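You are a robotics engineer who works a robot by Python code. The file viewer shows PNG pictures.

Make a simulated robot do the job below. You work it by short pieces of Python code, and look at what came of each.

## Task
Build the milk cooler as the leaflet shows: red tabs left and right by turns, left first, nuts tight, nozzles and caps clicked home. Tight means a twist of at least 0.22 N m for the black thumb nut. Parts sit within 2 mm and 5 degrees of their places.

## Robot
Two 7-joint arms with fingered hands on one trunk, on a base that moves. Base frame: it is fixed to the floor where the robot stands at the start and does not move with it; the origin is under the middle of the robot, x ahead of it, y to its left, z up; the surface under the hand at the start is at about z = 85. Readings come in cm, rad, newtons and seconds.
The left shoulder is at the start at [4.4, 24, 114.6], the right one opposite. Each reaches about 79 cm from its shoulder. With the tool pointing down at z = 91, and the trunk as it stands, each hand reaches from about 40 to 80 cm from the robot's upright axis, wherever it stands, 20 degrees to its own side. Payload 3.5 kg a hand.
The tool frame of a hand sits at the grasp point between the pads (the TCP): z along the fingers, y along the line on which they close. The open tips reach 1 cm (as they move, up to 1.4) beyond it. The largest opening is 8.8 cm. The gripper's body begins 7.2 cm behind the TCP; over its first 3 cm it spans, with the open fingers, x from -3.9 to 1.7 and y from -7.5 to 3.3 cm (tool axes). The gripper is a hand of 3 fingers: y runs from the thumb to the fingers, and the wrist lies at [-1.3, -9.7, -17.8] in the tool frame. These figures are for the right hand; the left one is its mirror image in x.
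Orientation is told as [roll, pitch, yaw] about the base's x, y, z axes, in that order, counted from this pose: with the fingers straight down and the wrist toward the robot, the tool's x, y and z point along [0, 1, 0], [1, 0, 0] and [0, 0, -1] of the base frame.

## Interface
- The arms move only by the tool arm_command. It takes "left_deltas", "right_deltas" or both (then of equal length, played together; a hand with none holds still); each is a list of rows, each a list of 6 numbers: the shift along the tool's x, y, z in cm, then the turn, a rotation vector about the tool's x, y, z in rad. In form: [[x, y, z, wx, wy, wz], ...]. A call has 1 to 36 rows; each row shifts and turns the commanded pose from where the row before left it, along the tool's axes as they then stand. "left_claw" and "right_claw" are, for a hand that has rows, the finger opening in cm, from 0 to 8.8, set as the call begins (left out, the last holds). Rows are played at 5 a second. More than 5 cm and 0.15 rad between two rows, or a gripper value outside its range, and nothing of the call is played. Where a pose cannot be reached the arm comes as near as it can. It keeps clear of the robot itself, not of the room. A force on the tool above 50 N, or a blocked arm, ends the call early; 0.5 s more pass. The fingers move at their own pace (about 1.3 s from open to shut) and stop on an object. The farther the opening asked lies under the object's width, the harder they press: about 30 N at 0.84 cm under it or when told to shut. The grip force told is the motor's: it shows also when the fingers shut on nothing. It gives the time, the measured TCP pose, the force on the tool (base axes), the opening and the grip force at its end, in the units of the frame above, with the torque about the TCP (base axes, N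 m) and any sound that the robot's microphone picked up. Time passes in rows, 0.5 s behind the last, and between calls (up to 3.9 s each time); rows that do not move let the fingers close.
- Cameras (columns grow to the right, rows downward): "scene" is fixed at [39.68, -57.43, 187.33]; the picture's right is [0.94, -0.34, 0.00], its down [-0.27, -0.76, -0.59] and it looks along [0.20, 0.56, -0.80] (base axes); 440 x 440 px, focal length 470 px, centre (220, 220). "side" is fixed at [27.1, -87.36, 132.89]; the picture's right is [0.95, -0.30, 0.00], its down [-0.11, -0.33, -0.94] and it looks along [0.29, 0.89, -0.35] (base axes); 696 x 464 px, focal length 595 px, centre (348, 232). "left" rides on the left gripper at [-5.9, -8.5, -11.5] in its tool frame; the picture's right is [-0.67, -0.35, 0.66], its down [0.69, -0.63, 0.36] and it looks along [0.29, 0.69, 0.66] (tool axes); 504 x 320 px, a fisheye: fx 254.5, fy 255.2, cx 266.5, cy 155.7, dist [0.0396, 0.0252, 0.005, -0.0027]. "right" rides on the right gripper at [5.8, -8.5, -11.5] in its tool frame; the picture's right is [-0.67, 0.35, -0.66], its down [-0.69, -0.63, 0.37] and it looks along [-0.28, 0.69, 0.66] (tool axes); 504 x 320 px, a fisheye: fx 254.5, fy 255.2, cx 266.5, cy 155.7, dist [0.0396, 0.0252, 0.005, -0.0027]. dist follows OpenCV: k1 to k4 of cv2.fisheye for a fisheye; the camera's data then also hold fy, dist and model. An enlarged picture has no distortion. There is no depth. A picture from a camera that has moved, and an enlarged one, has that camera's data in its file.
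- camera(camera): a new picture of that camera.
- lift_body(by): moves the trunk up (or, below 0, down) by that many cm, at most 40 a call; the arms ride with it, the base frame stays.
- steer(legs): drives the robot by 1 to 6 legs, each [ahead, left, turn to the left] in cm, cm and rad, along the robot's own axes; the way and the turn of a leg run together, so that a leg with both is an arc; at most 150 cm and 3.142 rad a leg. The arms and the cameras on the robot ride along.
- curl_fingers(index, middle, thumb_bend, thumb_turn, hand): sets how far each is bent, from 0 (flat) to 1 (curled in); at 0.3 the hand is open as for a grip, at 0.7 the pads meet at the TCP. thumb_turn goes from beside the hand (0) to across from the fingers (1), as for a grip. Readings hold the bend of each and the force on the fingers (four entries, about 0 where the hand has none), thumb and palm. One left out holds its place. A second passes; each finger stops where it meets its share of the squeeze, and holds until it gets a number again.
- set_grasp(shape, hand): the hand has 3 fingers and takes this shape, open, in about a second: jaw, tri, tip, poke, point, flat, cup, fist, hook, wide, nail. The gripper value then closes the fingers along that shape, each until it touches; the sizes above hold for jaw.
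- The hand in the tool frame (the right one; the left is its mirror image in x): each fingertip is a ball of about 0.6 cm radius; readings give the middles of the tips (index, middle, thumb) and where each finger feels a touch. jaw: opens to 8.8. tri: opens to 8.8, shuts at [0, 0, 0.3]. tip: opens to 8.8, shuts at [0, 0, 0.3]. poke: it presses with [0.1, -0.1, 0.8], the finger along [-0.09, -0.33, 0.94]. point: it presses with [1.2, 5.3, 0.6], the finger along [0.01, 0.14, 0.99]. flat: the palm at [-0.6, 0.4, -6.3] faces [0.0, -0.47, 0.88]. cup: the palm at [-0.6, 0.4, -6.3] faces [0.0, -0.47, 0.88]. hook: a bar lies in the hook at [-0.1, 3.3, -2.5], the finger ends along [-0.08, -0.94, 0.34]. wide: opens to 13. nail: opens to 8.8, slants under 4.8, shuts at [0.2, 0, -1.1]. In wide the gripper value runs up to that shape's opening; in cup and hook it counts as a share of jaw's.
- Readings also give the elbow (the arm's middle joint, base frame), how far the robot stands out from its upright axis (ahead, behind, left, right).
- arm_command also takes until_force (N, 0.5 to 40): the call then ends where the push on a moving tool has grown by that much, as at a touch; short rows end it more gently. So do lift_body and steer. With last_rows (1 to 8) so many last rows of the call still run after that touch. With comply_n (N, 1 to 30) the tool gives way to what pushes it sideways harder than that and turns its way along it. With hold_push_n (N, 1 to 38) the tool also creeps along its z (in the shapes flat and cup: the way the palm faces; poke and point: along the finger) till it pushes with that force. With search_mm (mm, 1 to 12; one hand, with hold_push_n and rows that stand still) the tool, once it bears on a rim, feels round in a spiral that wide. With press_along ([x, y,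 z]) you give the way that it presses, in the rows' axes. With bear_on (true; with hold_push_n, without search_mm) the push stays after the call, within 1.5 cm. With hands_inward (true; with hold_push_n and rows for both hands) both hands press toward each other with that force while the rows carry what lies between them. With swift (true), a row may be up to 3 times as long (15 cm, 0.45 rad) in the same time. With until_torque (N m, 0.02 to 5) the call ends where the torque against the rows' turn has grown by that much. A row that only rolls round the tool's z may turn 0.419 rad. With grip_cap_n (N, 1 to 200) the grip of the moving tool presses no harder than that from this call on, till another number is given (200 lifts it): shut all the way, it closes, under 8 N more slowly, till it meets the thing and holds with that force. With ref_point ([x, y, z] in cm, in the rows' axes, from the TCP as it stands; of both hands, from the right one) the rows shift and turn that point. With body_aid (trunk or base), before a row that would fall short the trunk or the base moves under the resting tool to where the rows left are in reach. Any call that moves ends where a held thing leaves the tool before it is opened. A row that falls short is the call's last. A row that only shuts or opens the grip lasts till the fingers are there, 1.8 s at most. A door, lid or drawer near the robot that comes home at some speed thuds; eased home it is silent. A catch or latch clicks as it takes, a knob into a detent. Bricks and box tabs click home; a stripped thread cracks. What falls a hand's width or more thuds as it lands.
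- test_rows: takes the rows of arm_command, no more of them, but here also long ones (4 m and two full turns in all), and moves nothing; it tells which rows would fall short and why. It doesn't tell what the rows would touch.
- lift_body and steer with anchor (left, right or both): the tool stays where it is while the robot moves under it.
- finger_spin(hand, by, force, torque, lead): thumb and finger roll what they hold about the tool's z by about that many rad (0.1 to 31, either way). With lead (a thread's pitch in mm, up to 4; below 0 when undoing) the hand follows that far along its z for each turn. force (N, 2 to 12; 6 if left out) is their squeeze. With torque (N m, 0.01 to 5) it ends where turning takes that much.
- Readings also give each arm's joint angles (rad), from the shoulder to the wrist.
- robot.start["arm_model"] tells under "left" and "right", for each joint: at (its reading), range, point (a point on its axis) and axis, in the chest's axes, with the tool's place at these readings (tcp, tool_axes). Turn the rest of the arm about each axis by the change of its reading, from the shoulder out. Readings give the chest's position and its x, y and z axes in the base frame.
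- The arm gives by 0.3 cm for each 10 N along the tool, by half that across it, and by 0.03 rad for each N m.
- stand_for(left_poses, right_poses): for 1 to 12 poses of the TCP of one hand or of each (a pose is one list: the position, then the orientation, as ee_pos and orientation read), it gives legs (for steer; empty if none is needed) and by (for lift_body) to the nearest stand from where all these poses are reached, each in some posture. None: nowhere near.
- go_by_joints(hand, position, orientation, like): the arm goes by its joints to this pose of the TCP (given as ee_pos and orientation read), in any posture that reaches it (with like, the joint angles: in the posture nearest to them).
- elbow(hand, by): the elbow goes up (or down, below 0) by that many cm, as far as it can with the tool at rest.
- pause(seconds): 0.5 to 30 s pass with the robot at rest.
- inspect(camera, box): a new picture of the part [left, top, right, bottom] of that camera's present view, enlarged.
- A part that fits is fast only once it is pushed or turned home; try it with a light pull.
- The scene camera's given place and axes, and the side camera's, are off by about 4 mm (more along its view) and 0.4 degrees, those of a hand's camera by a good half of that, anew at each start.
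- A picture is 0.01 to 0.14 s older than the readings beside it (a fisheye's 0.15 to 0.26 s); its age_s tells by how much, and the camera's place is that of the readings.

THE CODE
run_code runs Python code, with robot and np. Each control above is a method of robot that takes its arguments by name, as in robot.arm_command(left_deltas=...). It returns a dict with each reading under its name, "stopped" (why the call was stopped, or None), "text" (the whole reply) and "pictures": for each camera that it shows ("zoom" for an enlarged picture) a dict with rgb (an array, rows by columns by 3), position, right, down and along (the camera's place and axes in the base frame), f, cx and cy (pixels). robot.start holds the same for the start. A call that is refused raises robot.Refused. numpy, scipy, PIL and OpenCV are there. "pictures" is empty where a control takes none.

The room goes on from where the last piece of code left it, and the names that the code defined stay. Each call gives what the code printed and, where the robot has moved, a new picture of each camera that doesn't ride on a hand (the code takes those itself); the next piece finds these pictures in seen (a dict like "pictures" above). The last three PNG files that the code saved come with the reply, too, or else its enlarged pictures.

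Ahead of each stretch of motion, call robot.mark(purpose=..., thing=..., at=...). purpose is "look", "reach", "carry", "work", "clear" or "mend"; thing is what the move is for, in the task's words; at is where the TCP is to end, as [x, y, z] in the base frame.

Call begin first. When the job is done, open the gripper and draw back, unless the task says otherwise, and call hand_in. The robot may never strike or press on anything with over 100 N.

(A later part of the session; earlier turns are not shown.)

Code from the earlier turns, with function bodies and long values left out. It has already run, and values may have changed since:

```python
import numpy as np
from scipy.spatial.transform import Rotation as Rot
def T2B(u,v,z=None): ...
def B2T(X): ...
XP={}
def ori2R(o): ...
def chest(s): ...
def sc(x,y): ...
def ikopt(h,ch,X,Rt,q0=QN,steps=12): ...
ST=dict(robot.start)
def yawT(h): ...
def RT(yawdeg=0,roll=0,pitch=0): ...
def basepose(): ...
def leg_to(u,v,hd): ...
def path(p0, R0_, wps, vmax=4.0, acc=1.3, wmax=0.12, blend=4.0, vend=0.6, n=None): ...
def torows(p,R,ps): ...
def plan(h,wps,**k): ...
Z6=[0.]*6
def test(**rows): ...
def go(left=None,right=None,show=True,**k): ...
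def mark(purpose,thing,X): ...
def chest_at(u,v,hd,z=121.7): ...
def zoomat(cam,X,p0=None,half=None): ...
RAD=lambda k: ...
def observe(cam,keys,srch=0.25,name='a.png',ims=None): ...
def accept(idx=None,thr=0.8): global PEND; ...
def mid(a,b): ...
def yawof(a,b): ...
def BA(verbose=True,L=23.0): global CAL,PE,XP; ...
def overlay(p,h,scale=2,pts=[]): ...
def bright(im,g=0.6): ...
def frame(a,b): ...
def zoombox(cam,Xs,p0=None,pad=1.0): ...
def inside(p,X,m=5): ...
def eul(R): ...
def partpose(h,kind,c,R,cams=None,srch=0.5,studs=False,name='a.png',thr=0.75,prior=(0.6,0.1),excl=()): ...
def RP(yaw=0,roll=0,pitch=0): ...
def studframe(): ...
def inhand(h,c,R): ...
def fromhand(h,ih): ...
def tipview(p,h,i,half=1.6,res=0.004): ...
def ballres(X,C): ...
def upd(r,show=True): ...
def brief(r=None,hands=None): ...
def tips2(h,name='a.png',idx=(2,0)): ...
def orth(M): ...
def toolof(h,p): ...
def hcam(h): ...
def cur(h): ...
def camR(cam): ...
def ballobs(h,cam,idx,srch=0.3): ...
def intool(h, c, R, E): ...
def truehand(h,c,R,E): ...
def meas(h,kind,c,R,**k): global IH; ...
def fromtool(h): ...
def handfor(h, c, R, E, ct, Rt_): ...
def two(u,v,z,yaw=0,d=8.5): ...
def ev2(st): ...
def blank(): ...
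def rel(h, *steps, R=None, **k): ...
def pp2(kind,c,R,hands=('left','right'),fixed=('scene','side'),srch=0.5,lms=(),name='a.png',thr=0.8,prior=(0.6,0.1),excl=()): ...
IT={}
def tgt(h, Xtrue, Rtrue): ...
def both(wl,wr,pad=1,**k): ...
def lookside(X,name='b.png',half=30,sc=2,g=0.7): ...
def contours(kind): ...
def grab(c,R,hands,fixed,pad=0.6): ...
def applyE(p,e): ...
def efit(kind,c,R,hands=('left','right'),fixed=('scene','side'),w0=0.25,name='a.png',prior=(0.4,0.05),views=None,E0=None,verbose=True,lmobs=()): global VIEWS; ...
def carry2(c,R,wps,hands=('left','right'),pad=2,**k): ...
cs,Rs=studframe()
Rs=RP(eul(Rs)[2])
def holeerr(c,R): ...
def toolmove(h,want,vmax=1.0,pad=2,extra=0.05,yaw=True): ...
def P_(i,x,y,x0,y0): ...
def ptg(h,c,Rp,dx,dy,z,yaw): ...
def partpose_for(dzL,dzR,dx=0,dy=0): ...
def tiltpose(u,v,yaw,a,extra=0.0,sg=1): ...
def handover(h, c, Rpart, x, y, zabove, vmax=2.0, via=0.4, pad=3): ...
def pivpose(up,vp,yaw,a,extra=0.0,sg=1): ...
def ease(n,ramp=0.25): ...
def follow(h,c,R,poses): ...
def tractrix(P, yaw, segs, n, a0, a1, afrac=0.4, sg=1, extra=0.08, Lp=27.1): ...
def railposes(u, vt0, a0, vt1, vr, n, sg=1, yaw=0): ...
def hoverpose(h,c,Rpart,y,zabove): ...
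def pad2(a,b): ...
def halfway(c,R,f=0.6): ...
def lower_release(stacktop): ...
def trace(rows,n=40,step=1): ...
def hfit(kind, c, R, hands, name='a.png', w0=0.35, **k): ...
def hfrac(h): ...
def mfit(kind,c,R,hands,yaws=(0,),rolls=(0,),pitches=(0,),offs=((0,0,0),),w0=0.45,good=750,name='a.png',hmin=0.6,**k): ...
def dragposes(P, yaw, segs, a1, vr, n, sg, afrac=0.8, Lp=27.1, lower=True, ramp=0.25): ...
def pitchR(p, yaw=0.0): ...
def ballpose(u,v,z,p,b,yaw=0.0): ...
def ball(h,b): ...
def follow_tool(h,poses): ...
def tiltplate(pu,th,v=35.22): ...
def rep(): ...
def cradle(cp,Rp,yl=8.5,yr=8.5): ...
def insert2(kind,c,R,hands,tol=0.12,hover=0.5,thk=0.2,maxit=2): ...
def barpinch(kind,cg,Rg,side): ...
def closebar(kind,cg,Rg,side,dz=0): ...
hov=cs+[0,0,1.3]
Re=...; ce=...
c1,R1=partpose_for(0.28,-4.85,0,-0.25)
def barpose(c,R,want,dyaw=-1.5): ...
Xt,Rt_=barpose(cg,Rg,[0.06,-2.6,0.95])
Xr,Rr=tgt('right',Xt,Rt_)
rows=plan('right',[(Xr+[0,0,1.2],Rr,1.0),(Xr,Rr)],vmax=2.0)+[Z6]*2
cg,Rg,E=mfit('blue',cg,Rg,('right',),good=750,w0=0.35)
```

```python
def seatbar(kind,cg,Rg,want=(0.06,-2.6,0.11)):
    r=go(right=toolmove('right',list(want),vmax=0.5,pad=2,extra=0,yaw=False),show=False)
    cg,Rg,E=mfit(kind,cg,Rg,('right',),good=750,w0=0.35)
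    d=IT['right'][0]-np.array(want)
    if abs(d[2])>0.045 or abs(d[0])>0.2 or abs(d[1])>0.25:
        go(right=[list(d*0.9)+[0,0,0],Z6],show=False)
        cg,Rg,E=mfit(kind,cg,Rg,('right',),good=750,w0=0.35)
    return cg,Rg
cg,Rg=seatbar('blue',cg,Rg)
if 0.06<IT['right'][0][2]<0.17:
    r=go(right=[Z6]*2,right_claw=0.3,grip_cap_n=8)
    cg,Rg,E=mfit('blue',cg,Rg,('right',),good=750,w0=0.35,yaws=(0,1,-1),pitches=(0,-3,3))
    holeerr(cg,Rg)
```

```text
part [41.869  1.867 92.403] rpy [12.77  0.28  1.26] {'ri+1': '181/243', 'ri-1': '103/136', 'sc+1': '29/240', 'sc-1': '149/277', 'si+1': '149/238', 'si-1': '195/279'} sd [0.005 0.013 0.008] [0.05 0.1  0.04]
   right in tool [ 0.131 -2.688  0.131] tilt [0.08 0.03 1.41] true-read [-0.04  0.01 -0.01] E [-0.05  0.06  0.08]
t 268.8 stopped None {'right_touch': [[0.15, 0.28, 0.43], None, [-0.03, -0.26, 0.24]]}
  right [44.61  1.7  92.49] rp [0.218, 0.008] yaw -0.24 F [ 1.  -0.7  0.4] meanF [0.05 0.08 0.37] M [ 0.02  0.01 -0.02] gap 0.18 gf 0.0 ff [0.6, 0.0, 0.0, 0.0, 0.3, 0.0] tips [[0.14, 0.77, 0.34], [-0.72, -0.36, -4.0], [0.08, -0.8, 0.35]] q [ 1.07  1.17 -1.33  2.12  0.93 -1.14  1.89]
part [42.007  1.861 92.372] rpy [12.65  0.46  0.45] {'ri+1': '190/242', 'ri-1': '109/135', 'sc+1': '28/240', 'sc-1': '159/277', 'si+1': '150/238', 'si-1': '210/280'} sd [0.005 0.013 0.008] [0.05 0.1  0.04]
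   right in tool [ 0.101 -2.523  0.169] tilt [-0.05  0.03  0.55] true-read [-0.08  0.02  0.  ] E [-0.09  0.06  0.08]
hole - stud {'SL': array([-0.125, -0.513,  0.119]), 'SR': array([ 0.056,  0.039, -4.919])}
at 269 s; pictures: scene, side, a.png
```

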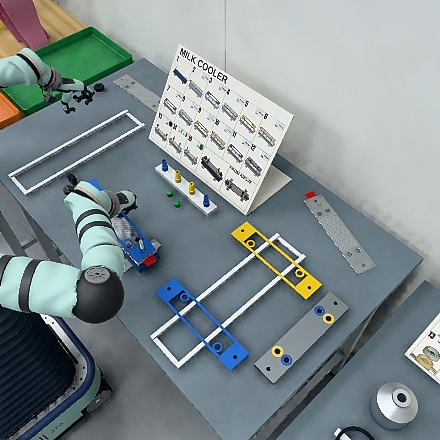

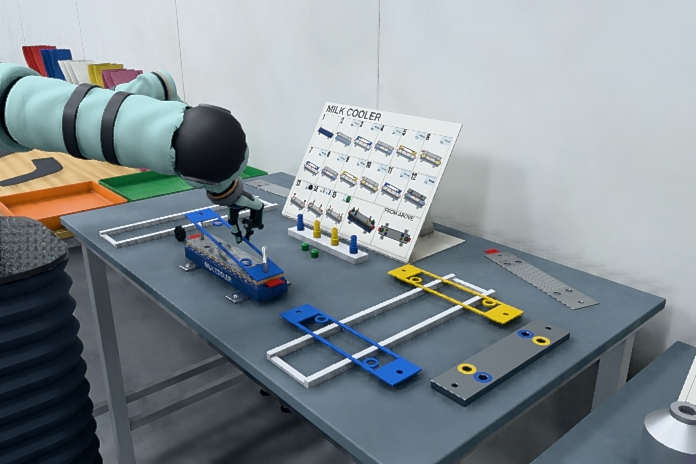

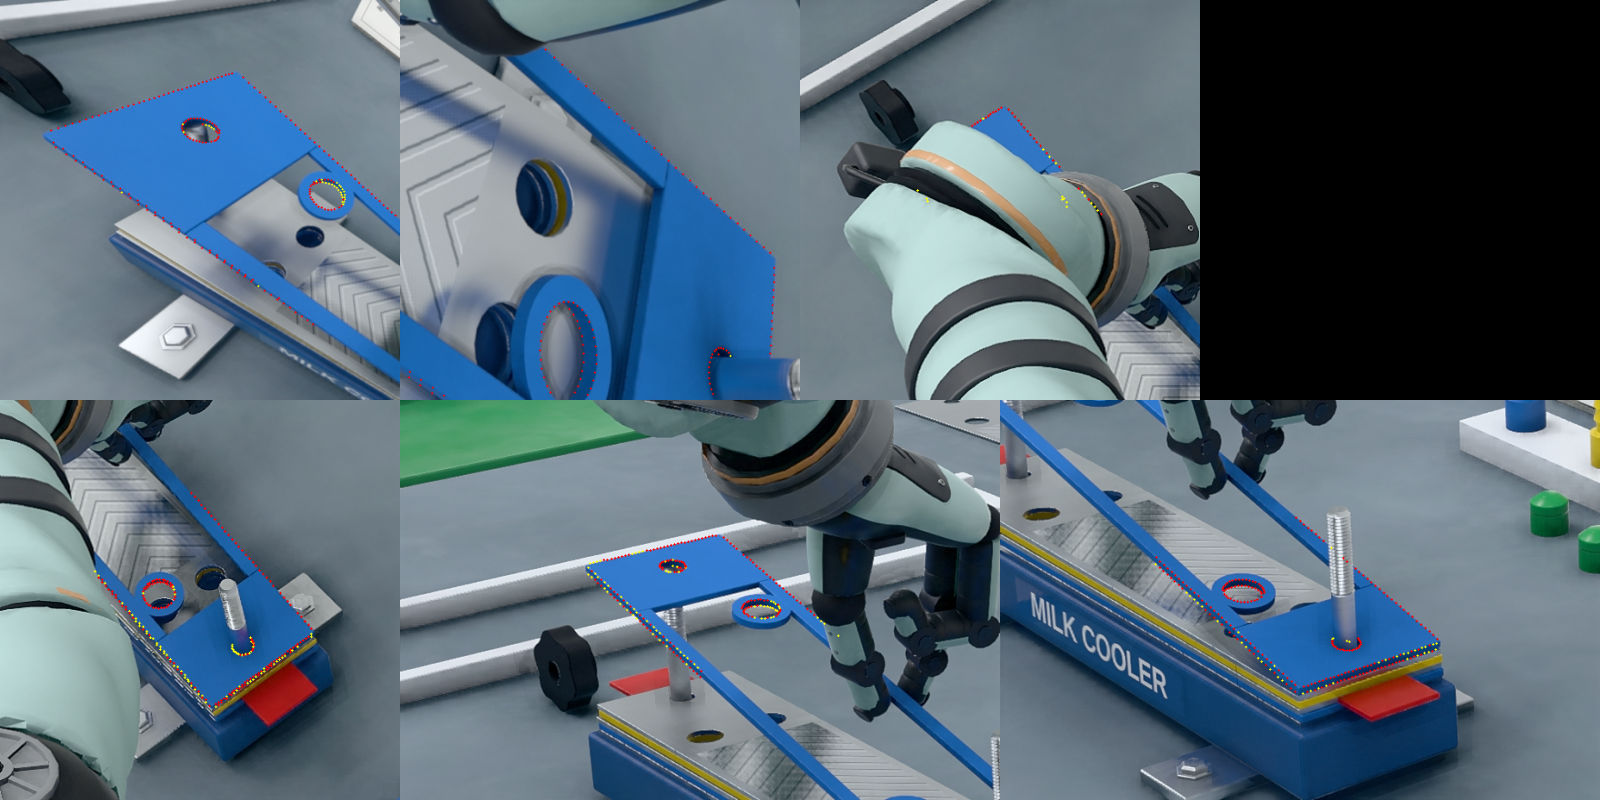

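```python
import inspect, time
print(ST.keys())
brief()
```

```text
dict_keys(['stopped', 'text', 'time_s', 'left_ee_pos', 'left_orientation', 'left_force', 'left_moment', 'left_finger_gap', 'left_gripper_force', 'left_shape', 'left_bend', 'left_finger forces', 'left_fingertips', 'left_joint angles', 'left_elbow', 'right_ee_pos', 'right_orientation', 'right_force', 'right_moment', 'right_finger_gap', 'right_gripper_force', 'right_shape', 'right_bend', 'right_finger forces', 'right_fingertips', 'right_joint angles', 'right_elbow', 'trunk travel left (down, up)', 'robot x, y, heading', 'stands out', 'chest position', 'chest axes', 'pictures', 'arm_model', "left joints allow a turn about the tool's z of", 'stopped in row 6 (left hand)', 'stopped in row 4 (left hand)', 'stopped in row 18 (left hand)', "right joints allow a turn about the tool's z of", 'stopped in row 4 (right hand)', 'left hand out of reach, approached as far as the arm can', 'stopped in row 5 (left hand)', 'stopped in row 3 (left hand)', 'stopped in row 7 (left hand)', 'stopped in row 22 (right hand)', 'left_mean force', 'right_mean force', 'right_touch'])
t 268.8 stopped None {}
  right [44.61  1.7  92.49] rp [0.218, 0.008] yaw -0.24 F [ 1.  -0.7  0.4] meanF [0.05 0.08 0.37] M [ 0.02  0.01 -0.02] gap 0.18 gf 0.0 ff [0.6, 0.0, 0.0, 0.0, 0.3, 0.0] tips [[0.14, 0.77, 0.34], [-0.72, -0.36, -4.0], [0.08, -0.8, 0.35]] q [ 1.07  1.17 -1.33  2.12  0.93 -1.14  1.89]
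at 269 s; pictures: none, as the robot has not moved
```

```python
print(ST['text'][:1500])
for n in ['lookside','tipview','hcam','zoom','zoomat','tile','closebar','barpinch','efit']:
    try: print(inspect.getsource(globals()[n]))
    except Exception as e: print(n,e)
cg,Rg,E=mfit('blue',cg,Rg,('right',),good=750,w0=0.35)
holeerr(cg,Rg)
```

```text
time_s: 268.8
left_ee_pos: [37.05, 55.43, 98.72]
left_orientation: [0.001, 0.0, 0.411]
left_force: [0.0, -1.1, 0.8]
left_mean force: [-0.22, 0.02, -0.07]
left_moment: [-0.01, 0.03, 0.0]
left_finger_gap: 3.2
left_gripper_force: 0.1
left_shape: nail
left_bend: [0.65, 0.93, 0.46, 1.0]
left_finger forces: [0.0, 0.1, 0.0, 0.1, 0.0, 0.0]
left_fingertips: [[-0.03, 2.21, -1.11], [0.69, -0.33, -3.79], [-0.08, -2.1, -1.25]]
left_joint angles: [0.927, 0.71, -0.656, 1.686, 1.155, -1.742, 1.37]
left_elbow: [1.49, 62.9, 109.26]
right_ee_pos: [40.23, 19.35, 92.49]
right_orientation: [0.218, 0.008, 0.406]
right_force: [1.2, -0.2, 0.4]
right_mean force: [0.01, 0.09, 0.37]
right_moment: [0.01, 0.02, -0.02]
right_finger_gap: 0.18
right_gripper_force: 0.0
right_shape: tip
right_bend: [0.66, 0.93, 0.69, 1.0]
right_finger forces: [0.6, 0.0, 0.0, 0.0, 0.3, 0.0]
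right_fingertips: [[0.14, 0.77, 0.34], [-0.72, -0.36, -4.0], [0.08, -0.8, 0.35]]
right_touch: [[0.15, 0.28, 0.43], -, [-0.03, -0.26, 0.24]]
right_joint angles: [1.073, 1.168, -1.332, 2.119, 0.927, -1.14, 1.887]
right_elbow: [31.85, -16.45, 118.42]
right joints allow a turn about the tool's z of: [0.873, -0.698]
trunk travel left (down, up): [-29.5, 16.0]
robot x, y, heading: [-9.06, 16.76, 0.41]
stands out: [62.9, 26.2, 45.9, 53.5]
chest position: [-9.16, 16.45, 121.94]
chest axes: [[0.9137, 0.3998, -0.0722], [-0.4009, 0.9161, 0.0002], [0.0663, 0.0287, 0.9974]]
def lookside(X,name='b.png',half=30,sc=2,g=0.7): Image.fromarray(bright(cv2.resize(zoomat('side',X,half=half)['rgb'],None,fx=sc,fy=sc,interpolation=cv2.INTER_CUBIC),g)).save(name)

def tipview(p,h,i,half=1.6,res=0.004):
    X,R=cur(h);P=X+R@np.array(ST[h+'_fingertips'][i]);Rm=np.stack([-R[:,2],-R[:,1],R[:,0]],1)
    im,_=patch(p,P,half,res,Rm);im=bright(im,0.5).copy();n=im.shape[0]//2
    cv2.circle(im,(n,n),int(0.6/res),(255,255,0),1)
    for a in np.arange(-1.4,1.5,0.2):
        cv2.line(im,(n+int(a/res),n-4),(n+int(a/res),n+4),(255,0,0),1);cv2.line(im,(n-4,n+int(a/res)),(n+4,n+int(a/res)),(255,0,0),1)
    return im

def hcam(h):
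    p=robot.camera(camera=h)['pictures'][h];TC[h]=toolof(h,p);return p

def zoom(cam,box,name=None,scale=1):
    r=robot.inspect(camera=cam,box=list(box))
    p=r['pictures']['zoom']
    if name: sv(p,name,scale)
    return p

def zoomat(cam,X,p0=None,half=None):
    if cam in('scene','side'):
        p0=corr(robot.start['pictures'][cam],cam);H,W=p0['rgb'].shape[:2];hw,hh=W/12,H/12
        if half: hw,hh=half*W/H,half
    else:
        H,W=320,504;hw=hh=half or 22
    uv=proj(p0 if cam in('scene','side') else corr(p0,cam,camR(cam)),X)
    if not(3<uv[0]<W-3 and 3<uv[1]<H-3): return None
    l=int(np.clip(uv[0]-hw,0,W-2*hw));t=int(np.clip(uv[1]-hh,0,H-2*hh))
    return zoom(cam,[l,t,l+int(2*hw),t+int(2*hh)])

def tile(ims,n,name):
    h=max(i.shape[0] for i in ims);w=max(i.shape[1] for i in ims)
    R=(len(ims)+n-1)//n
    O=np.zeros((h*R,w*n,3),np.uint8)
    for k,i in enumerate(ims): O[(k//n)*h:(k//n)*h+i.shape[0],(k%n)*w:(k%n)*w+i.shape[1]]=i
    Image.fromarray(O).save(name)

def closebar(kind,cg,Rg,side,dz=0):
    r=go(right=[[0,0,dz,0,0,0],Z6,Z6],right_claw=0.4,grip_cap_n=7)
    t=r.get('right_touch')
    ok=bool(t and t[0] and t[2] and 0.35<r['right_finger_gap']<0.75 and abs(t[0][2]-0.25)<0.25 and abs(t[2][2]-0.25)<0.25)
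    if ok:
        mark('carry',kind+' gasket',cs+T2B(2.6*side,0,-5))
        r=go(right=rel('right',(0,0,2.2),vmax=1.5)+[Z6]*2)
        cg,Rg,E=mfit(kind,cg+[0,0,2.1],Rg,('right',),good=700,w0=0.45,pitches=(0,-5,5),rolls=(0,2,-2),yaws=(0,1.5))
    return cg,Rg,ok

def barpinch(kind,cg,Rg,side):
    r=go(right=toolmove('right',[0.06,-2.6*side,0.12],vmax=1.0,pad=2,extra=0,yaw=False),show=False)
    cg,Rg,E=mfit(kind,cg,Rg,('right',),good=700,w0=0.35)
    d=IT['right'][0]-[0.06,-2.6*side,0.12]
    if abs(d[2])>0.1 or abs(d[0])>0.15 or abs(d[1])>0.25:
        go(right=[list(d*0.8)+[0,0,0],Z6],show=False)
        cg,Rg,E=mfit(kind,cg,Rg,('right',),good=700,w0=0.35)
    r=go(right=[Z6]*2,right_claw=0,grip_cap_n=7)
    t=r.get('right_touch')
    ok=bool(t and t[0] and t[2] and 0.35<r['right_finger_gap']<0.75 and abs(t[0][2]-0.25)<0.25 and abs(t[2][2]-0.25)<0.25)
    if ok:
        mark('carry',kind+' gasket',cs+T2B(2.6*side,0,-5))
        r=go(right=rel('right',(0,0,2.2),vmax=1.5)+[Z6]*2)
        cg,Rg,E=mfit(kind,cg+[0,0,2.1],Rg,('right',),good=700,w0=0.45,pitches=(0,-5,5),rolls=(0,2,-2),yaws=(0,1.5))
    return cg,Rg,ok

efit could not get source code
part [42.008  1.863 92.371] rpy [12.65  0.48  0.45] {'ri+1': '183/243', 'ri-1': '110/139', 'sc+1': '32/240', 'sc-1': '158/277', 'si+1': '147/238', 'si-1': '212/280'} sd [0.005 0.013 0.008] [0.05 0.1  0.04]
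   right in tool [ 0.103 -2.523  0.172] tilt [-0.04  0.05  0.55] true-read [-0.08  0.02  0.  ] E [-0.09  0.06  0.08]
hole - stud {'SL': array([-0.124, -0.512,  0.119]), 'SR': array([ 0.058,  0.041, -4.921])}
at 269 s; pictures: a.png
```

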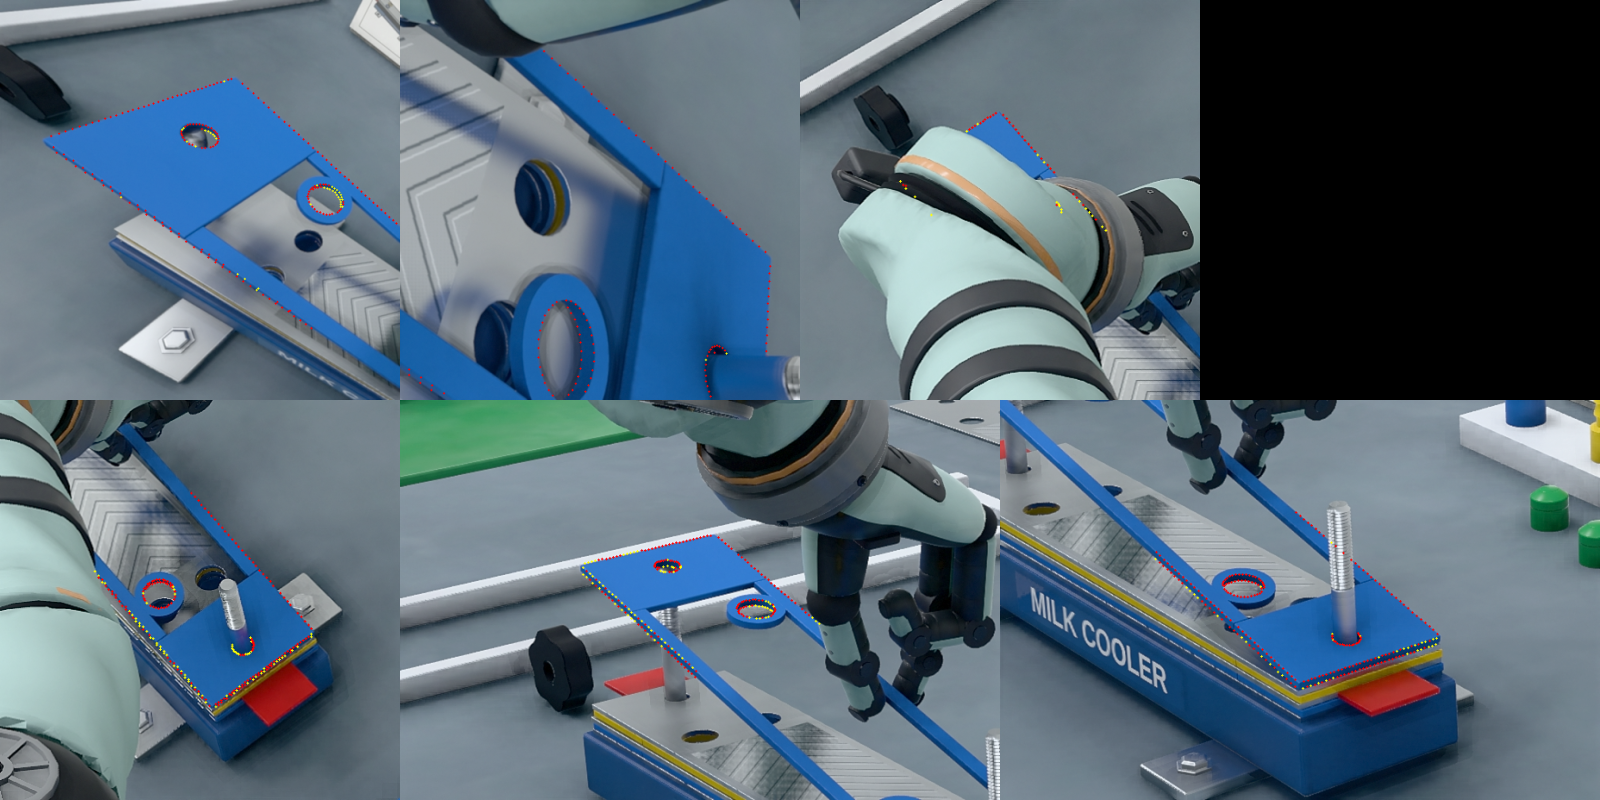

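```python
mark('mend','blue gasket',cs+T2B(2.6,0,-0.3))
r=go(right=[Z6]*2,right_claw=0,grip_cap_n=7)
t=r.get('right_touch');print(t)
ok=bool(t and t[0] and t[2] and 0.35<r['right_finger_gap']<0.75 and abs(t[0][2]-0.3)<0.3 and abs(t[2][2]-0.3)<0.3)
cg,Rg,E=mfit('blue',cg,Rg,('right',),good=750,w0=0.35)
holeerr(cg,Rg);print(ok)
```

```text
t 269.8 stopped None {'right_touch': [[0.15, 0.27, 0.19], None, [0.07, -0.37, 0.21]]}
  right [44.6   1.7  92.48] rp [0.218, 0.008] yaw -0.24 F [ 0.6 -0.6 -1.3] meanF [-0.35 -0.1   0.12] M [0.   0.   0.03] gap 0.19 gf 6.9 ff [7.1, 0.0, 0.1, 0.0, 7.2, 0.1] tips [[0.1, 0.61, 0.36], [-0.7, -0.33, -4.48], [0.06, -0.69, 0.21]] q [ 1.07  1.17 -1.33  2.12  0.92 -1.14  1.89]
[[0.15, 0.27, 0.19], None, [0.07, -0.37, 0.21]]
part [41.964  1.84  92.441] rpy [12.72  1.34  0.97] {'ri+1': '179/242', 'ri-1': '110/137', 'sc+1': '29/240', 'sc-1': '140/279', 'si+1': '159/238', 'si-1': '189/279'} sd [0.005 0.013 0.009] [0.05 0.1  0.04]
   right in tool [ 0.123 -2.554  0.101] tilt [0.03 1.01 0.85] true-read [-0.08 -0.    0.01] E [-0.09  0.04  0.1 ]
hole - stud {'SL': array([-0.23 , -0.537,  0.201]), 'SR': array([ 0.076,  0.022, -4.863])}
False
at 270 s; pictures: scene, side, a.png
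```

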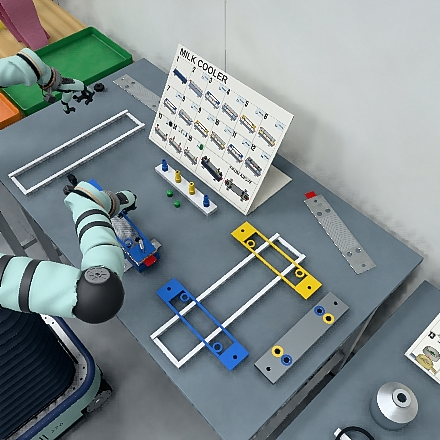

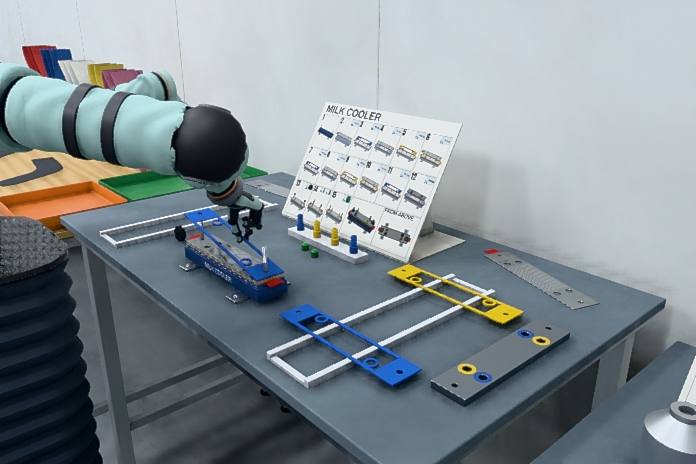

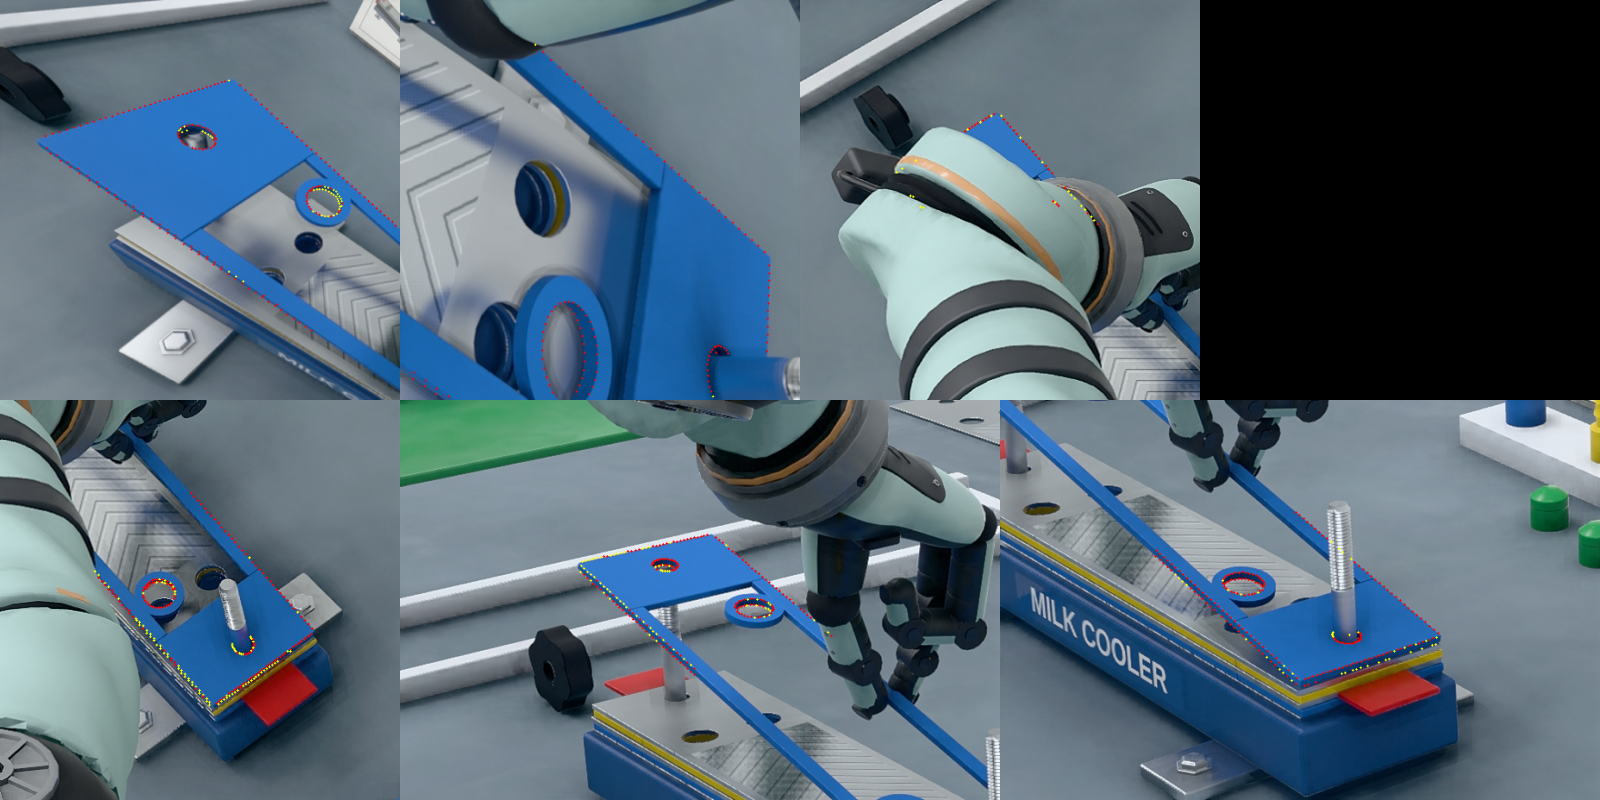

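```python
c1,R1=partpose_for(0.42,-1.0)
# keep the present pitch, it is elastic
R1=R1@Rot.from_euler('y',1.0,degrees=True).as_matrix()
cm=(cg+c1)/2+T2B(0,0.06,0);Rm=Rot.from_rotvec(Rot.from_matrix(R1@Rg.T).as_rotvec()/2).as_matrix()@Rg
rows,(ce,Re)=carry2(cg,Rg,[(cm,Rm,0.5),(c1,R1)],hands=('right',),vmax=0.5,acc=0.4,pad=2)
print(len(rows['right']))
r=go(**rows,until_force=4)
cg,Rg,E=mfit('blue',ce,Re,('right',),good=750,w0=0.45,rolls=(0,3,-3,6),pitches=(0,-5,5))
o=holeerr(cg,Rg)
```

```text
7
t 271.6 stopped stopped in row 7 (right hand): the force on the tool changed by as much as was asked; the commanded pose now lies on the row's line, as far along as the tool got {'right_touch': [[0.1, 0.34, 0.34], None, [-0.09, -0.28, 0.28]]}
  right [44.71  1.9  94.3 ] rp [0.062, -0.002] yaw -1.10 F [-0.8 -3.3 -1. ] meanF [-0.94 -4.78 -1.43] M [0.03 0.01 0.01] gap 0.0 gf 6.7 ff [6.2, 0.0, 0.0, 0.0, 6.9, 0.0] tips [[0.01, 0.63, 0.43], [-0.77, -0.18, -4.86], [-0.04, -0.69, 0.28]] q [ 1.18  1.11 -1.36  2.16  1.05 -1.42  1.97]
part [42.083  1.89  94.577] rpy [ 6.05 -2.7  -0.55] {'ri+1': '55/242', 'ri-1': '26/164', 'sc+1': '16/240', 'sc-1': '20/279', 'si+1': '18/235', 'si-1': '33/278'} sd [0.012 0.032 0.019] [0.11 0.26 0.06]
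   right in tool [ 0.478 -2.353 -0.464] tilt [ 2.46 -2.61  0.71] true-read [-0.28 -0.5  -0.21] E [ 0.11 -0.33 -0.18]
hole - stud {'SL': array([ 0.071, -0.269,  1.017]), 'SR': array([ 0.013, -0.147, -1.406])}
at 272 s; pictures: scene, side, a.png
```

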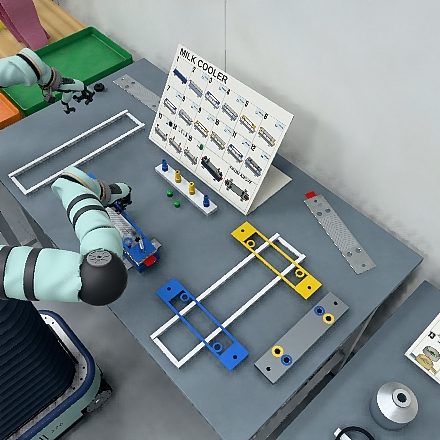

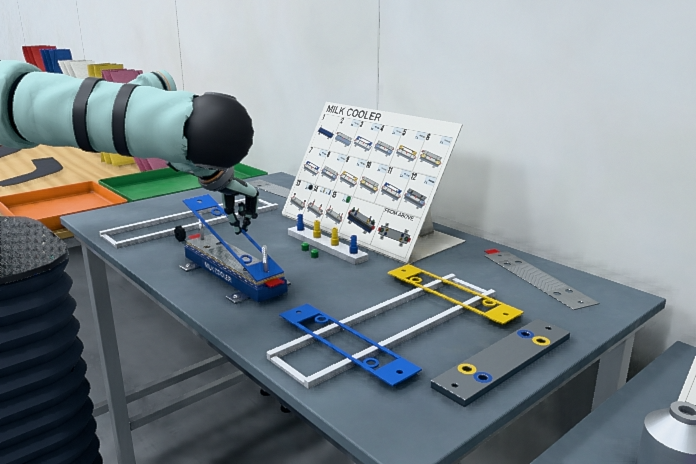

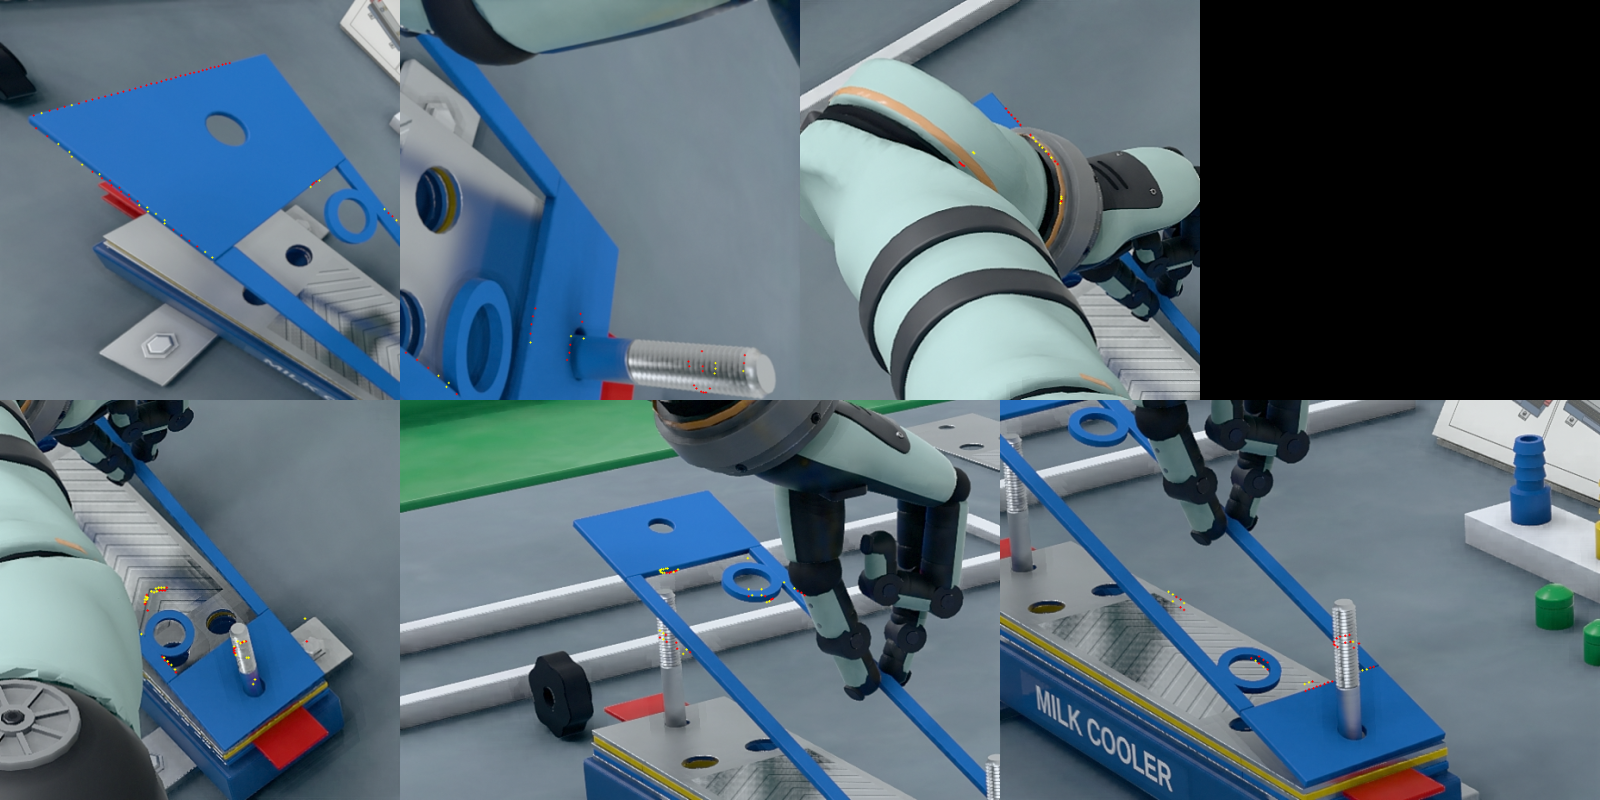

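```python
best=None
ro=21.5
cc=XP['SR']+[0,0,-4.6]+Rs@Rot.from_euler('x',ro,degrees=True).as_matrix()@np.array([0,11.55,0])
cg,Rg,E=mfit('blue',cc,Rs@Rot.from_euler('x',ro,degrees=True).as_matrix(),('right',),good=700,w0=0.45,rolls=(0,2,-2),pitches=(0,-5,5),offs=((0,0,0),(0,0,-0.3),(0,0,0.3)))
o=holeerr(cg,Rg)
```

```text
part [41.805  1.417 93.945] rpy [19.87  0.42  1.72] {'ri+1': '167/243', 'ri-1': '107/136', 'sc+1': '22/239', 'sc-1': '135/275', 'si+1': '149/240', 'si-1': '175/279'} sd [0.005 0.014 0.009] [0.05 0.1  0.05]
   right in tool [-0.58  -2.576  0.344] tilt [16.26  0.66  2.77] true-read [-0.32  0.02  0.03] E [0.07 0.19 0.06]
hole - stud {'SL': array([-0.556, -1.366,  3.082]), 'SR': array([ 0.082,  0.005, -4.738])}
at 272 s; pictures: a.png
```

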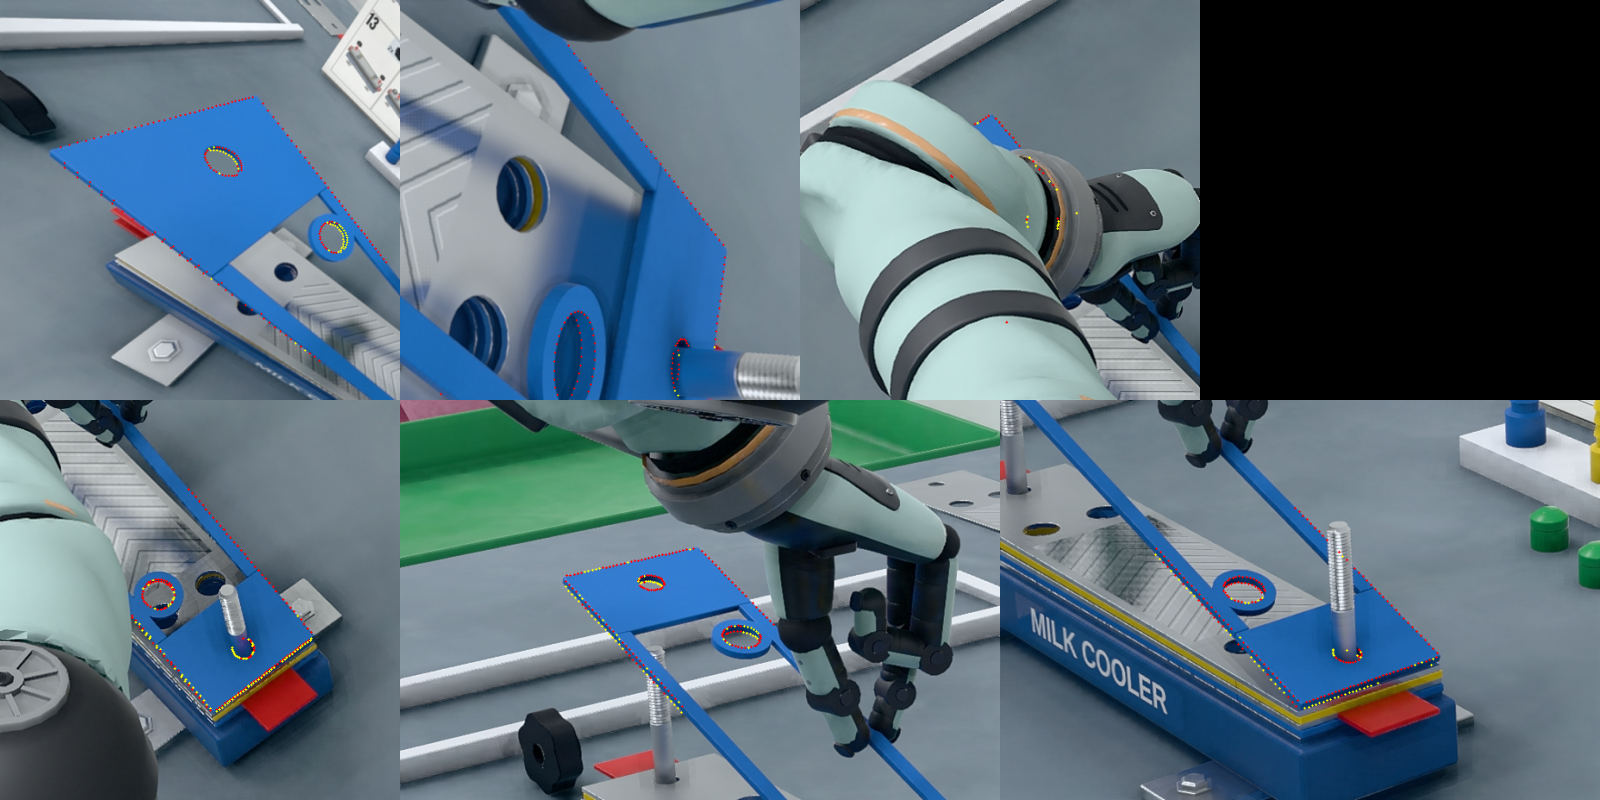

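```python
mark('mend','blue gasket',T2B(44.72,2.2,92.56))
Rh=ori2R([0.218,0.008,0.406])
X,_=cur('right')
rows=plan('right',[(T2B(44.72,1.85,93.5),None,0.6),(T2B(44.72,2.2,92.56),Rh)],vmax=0.5,acc=0.4)+[Z6]*2
print(len(rows))
r=go(right=rows)
c1,R1=partpose_for(0.15,-4.9);c1=c1+T2B(0.03,-0.25,0)
cg,Rg,E=mfit('blue',c1,R1,('right',),good=700,w0=0.45,rolls=(0,2,-2),pitches=(0,-5,5))
o=holeerr(cg,Rg)
```

```text
6
t 273.0 stopped None {'right_touch': [[0.15, 0.35, 0.29], None, [-0.02, -0.29, 0.23]]}
  right [44.54  2.2  92.51] rp [0.226, 0.01] yaw -0.30 F [ 0.4 -0.6  0.6] meanF [ 0.36 -0.78  0.34] M [ 0.01 -0.03  0.02] gap 0.0 gf 7.1 ff [6.8, 0.1, 0.0, 0.1, 7.4, 0.1] tips [[0.17, 0.7, 0.31], [-0.77, -0.18, -4.86], [0.03, -0.66, 0.26]] q [ 1.07  1.15 -1.32  2.12  0.93 -1.16  1.9 ]
part [41.957  1.881 92.465] rpy [12.5   2.64  1.29] {'ri+1': '183/241', 'ri-1': '101/122', 'sc+1': '24/240', 'sc-1': '140/279', 'si+1': '157/238', 'si-1': '198/278'} sd [0.005 0.013 0.008] [0.05 0.1  0.04]
   right in tool [-0.35  -2.557  0.125] tilt [-0.45  2.35  1.07] true-read [-0.02 -0.02  0.13] E [0.04 0.11 0.15]
hole - stud {'SL': array([-0.246, -0.487,  0.181]), 'SR': array([ 0.077,  0.052, -4.795])}
at 273 s; pictures: scene, side, a.png
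```

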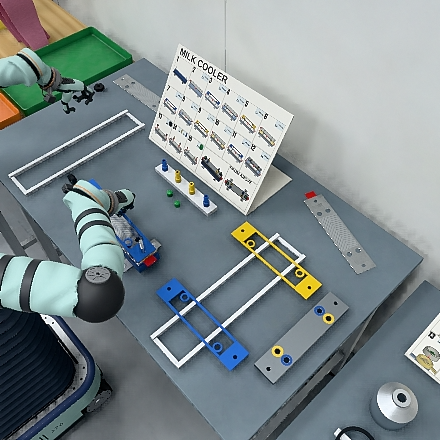

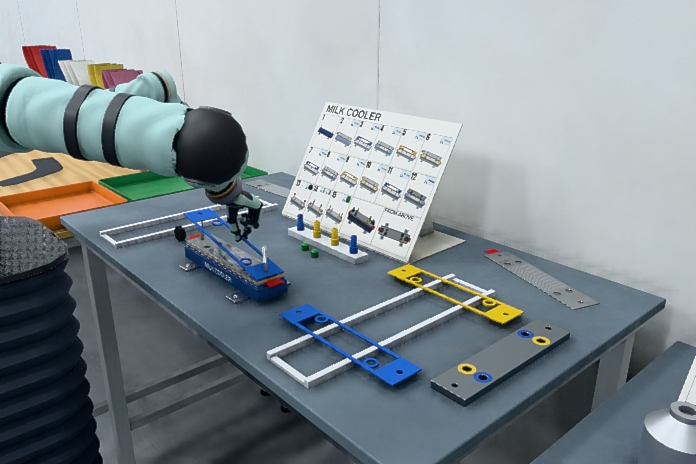

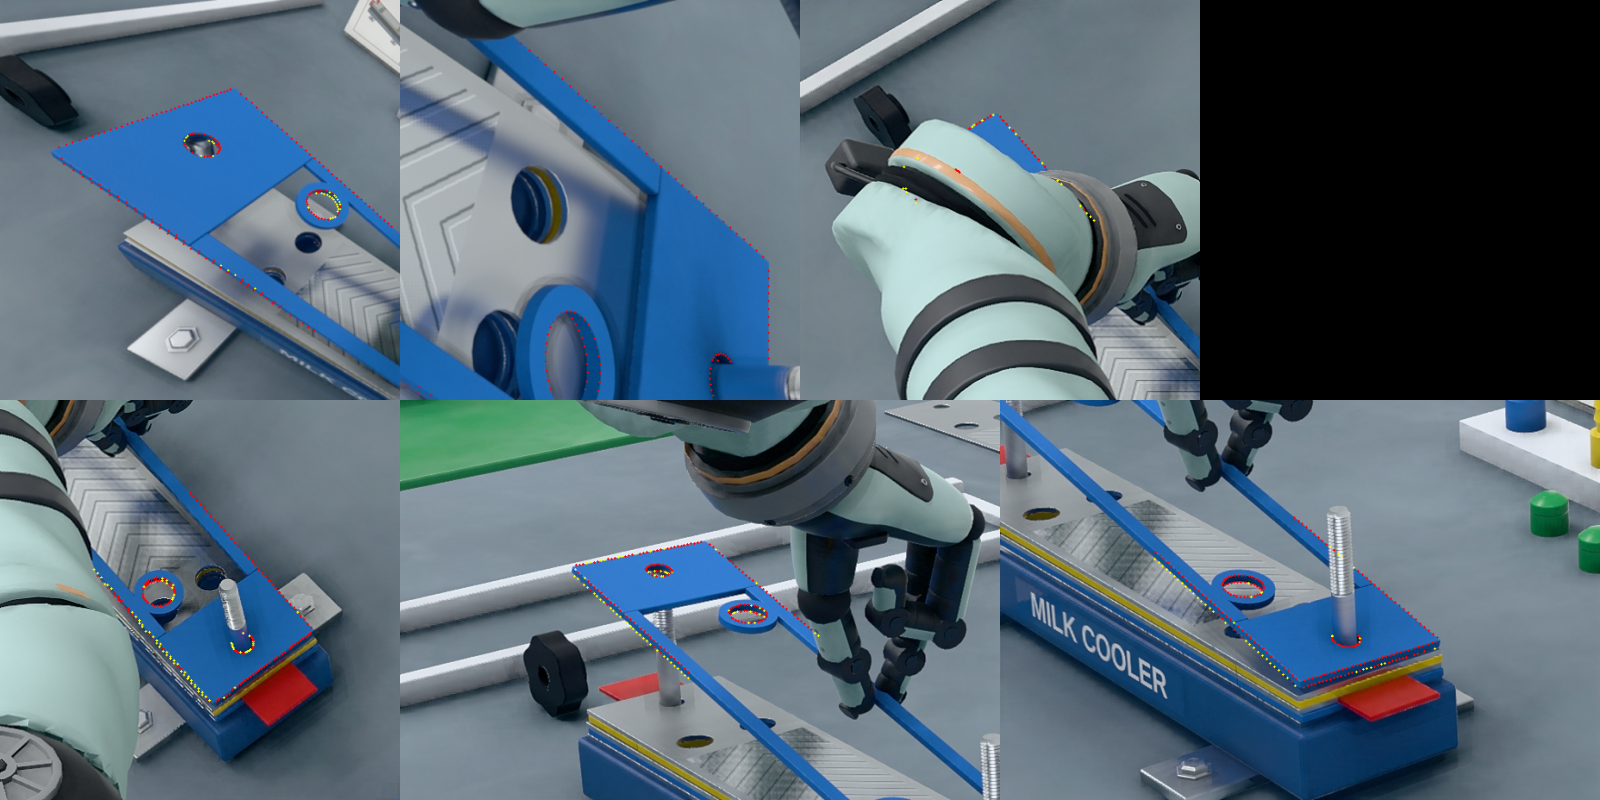

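```python
r=go(right=rel('right',(0.13,-0.03,-0.03),vmax=0.3)+[Z6],show=False)
r=go(right=[Z6]*2,right_claw=1.8,grip_cap_n=7,show=False)
cg,Rg,E=mfit('blue',cg,Rg,('right',),good=700,w0=0.45)
o=holeerr(cg,Rg)
Rh=Rg@RP(0,0,0).T@RT(0)
Xg=cg+Rg@np.array([0,-11.15,0])
print(B2T(Xg),eul(Rg))
for dz in (3.0,0.7,4.2):
    print(ikopt('right',chest(ST),Xg+[0,0,dz],Rh))
```

```text
part [42.05   1.856 92.376] rpy [12.61  0.44  0.27] {'ri+1': '186/240', 'ri-1': '86/109', 'sc+1': '31/239', 'sc-1': '138/277', 'si+1': '145/238', 'si-1': '198/280'} sd [0.005 0.013 0.008] [0.05 0.11 0.04]
   right in tool [-0.407 -2.569  0.138] tilt [-0.27 -0.07  0.57] true-read [-0.19  0.05  0.17] E [-0.03  0.21  0.22]
hole - stud {'SL': array([-0.047, -0.517,  0.116]), 'SR': array([ 0.064,  0.032, -4.907])}
[42.081576   -9.02553761 89.94220148] [12.60949802  0.44143728  0.26554631]
(array([ 0.58640796,  1.40949726, -0.85300901,  2.15162376,  1.03182734,
       -0.95312264,  1.45189376]), np.float64(0.3616462428168479))
(array([ 0.6817829 ,  1.41297066, -1.03935342,  2.1186256 ,  0.90981847,
       -0.86017043,  1.52516003]), np.float64(0.3946444032760499))
(array([ 0.48117194,  1.36459469, -0.6756539 ,  2.16300538,  1.1124732 ,
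       -1.05115358,  1.39045744]), np.float64(0.35026461709299106))
at 276 s; pictures: scene, side, a.png
```

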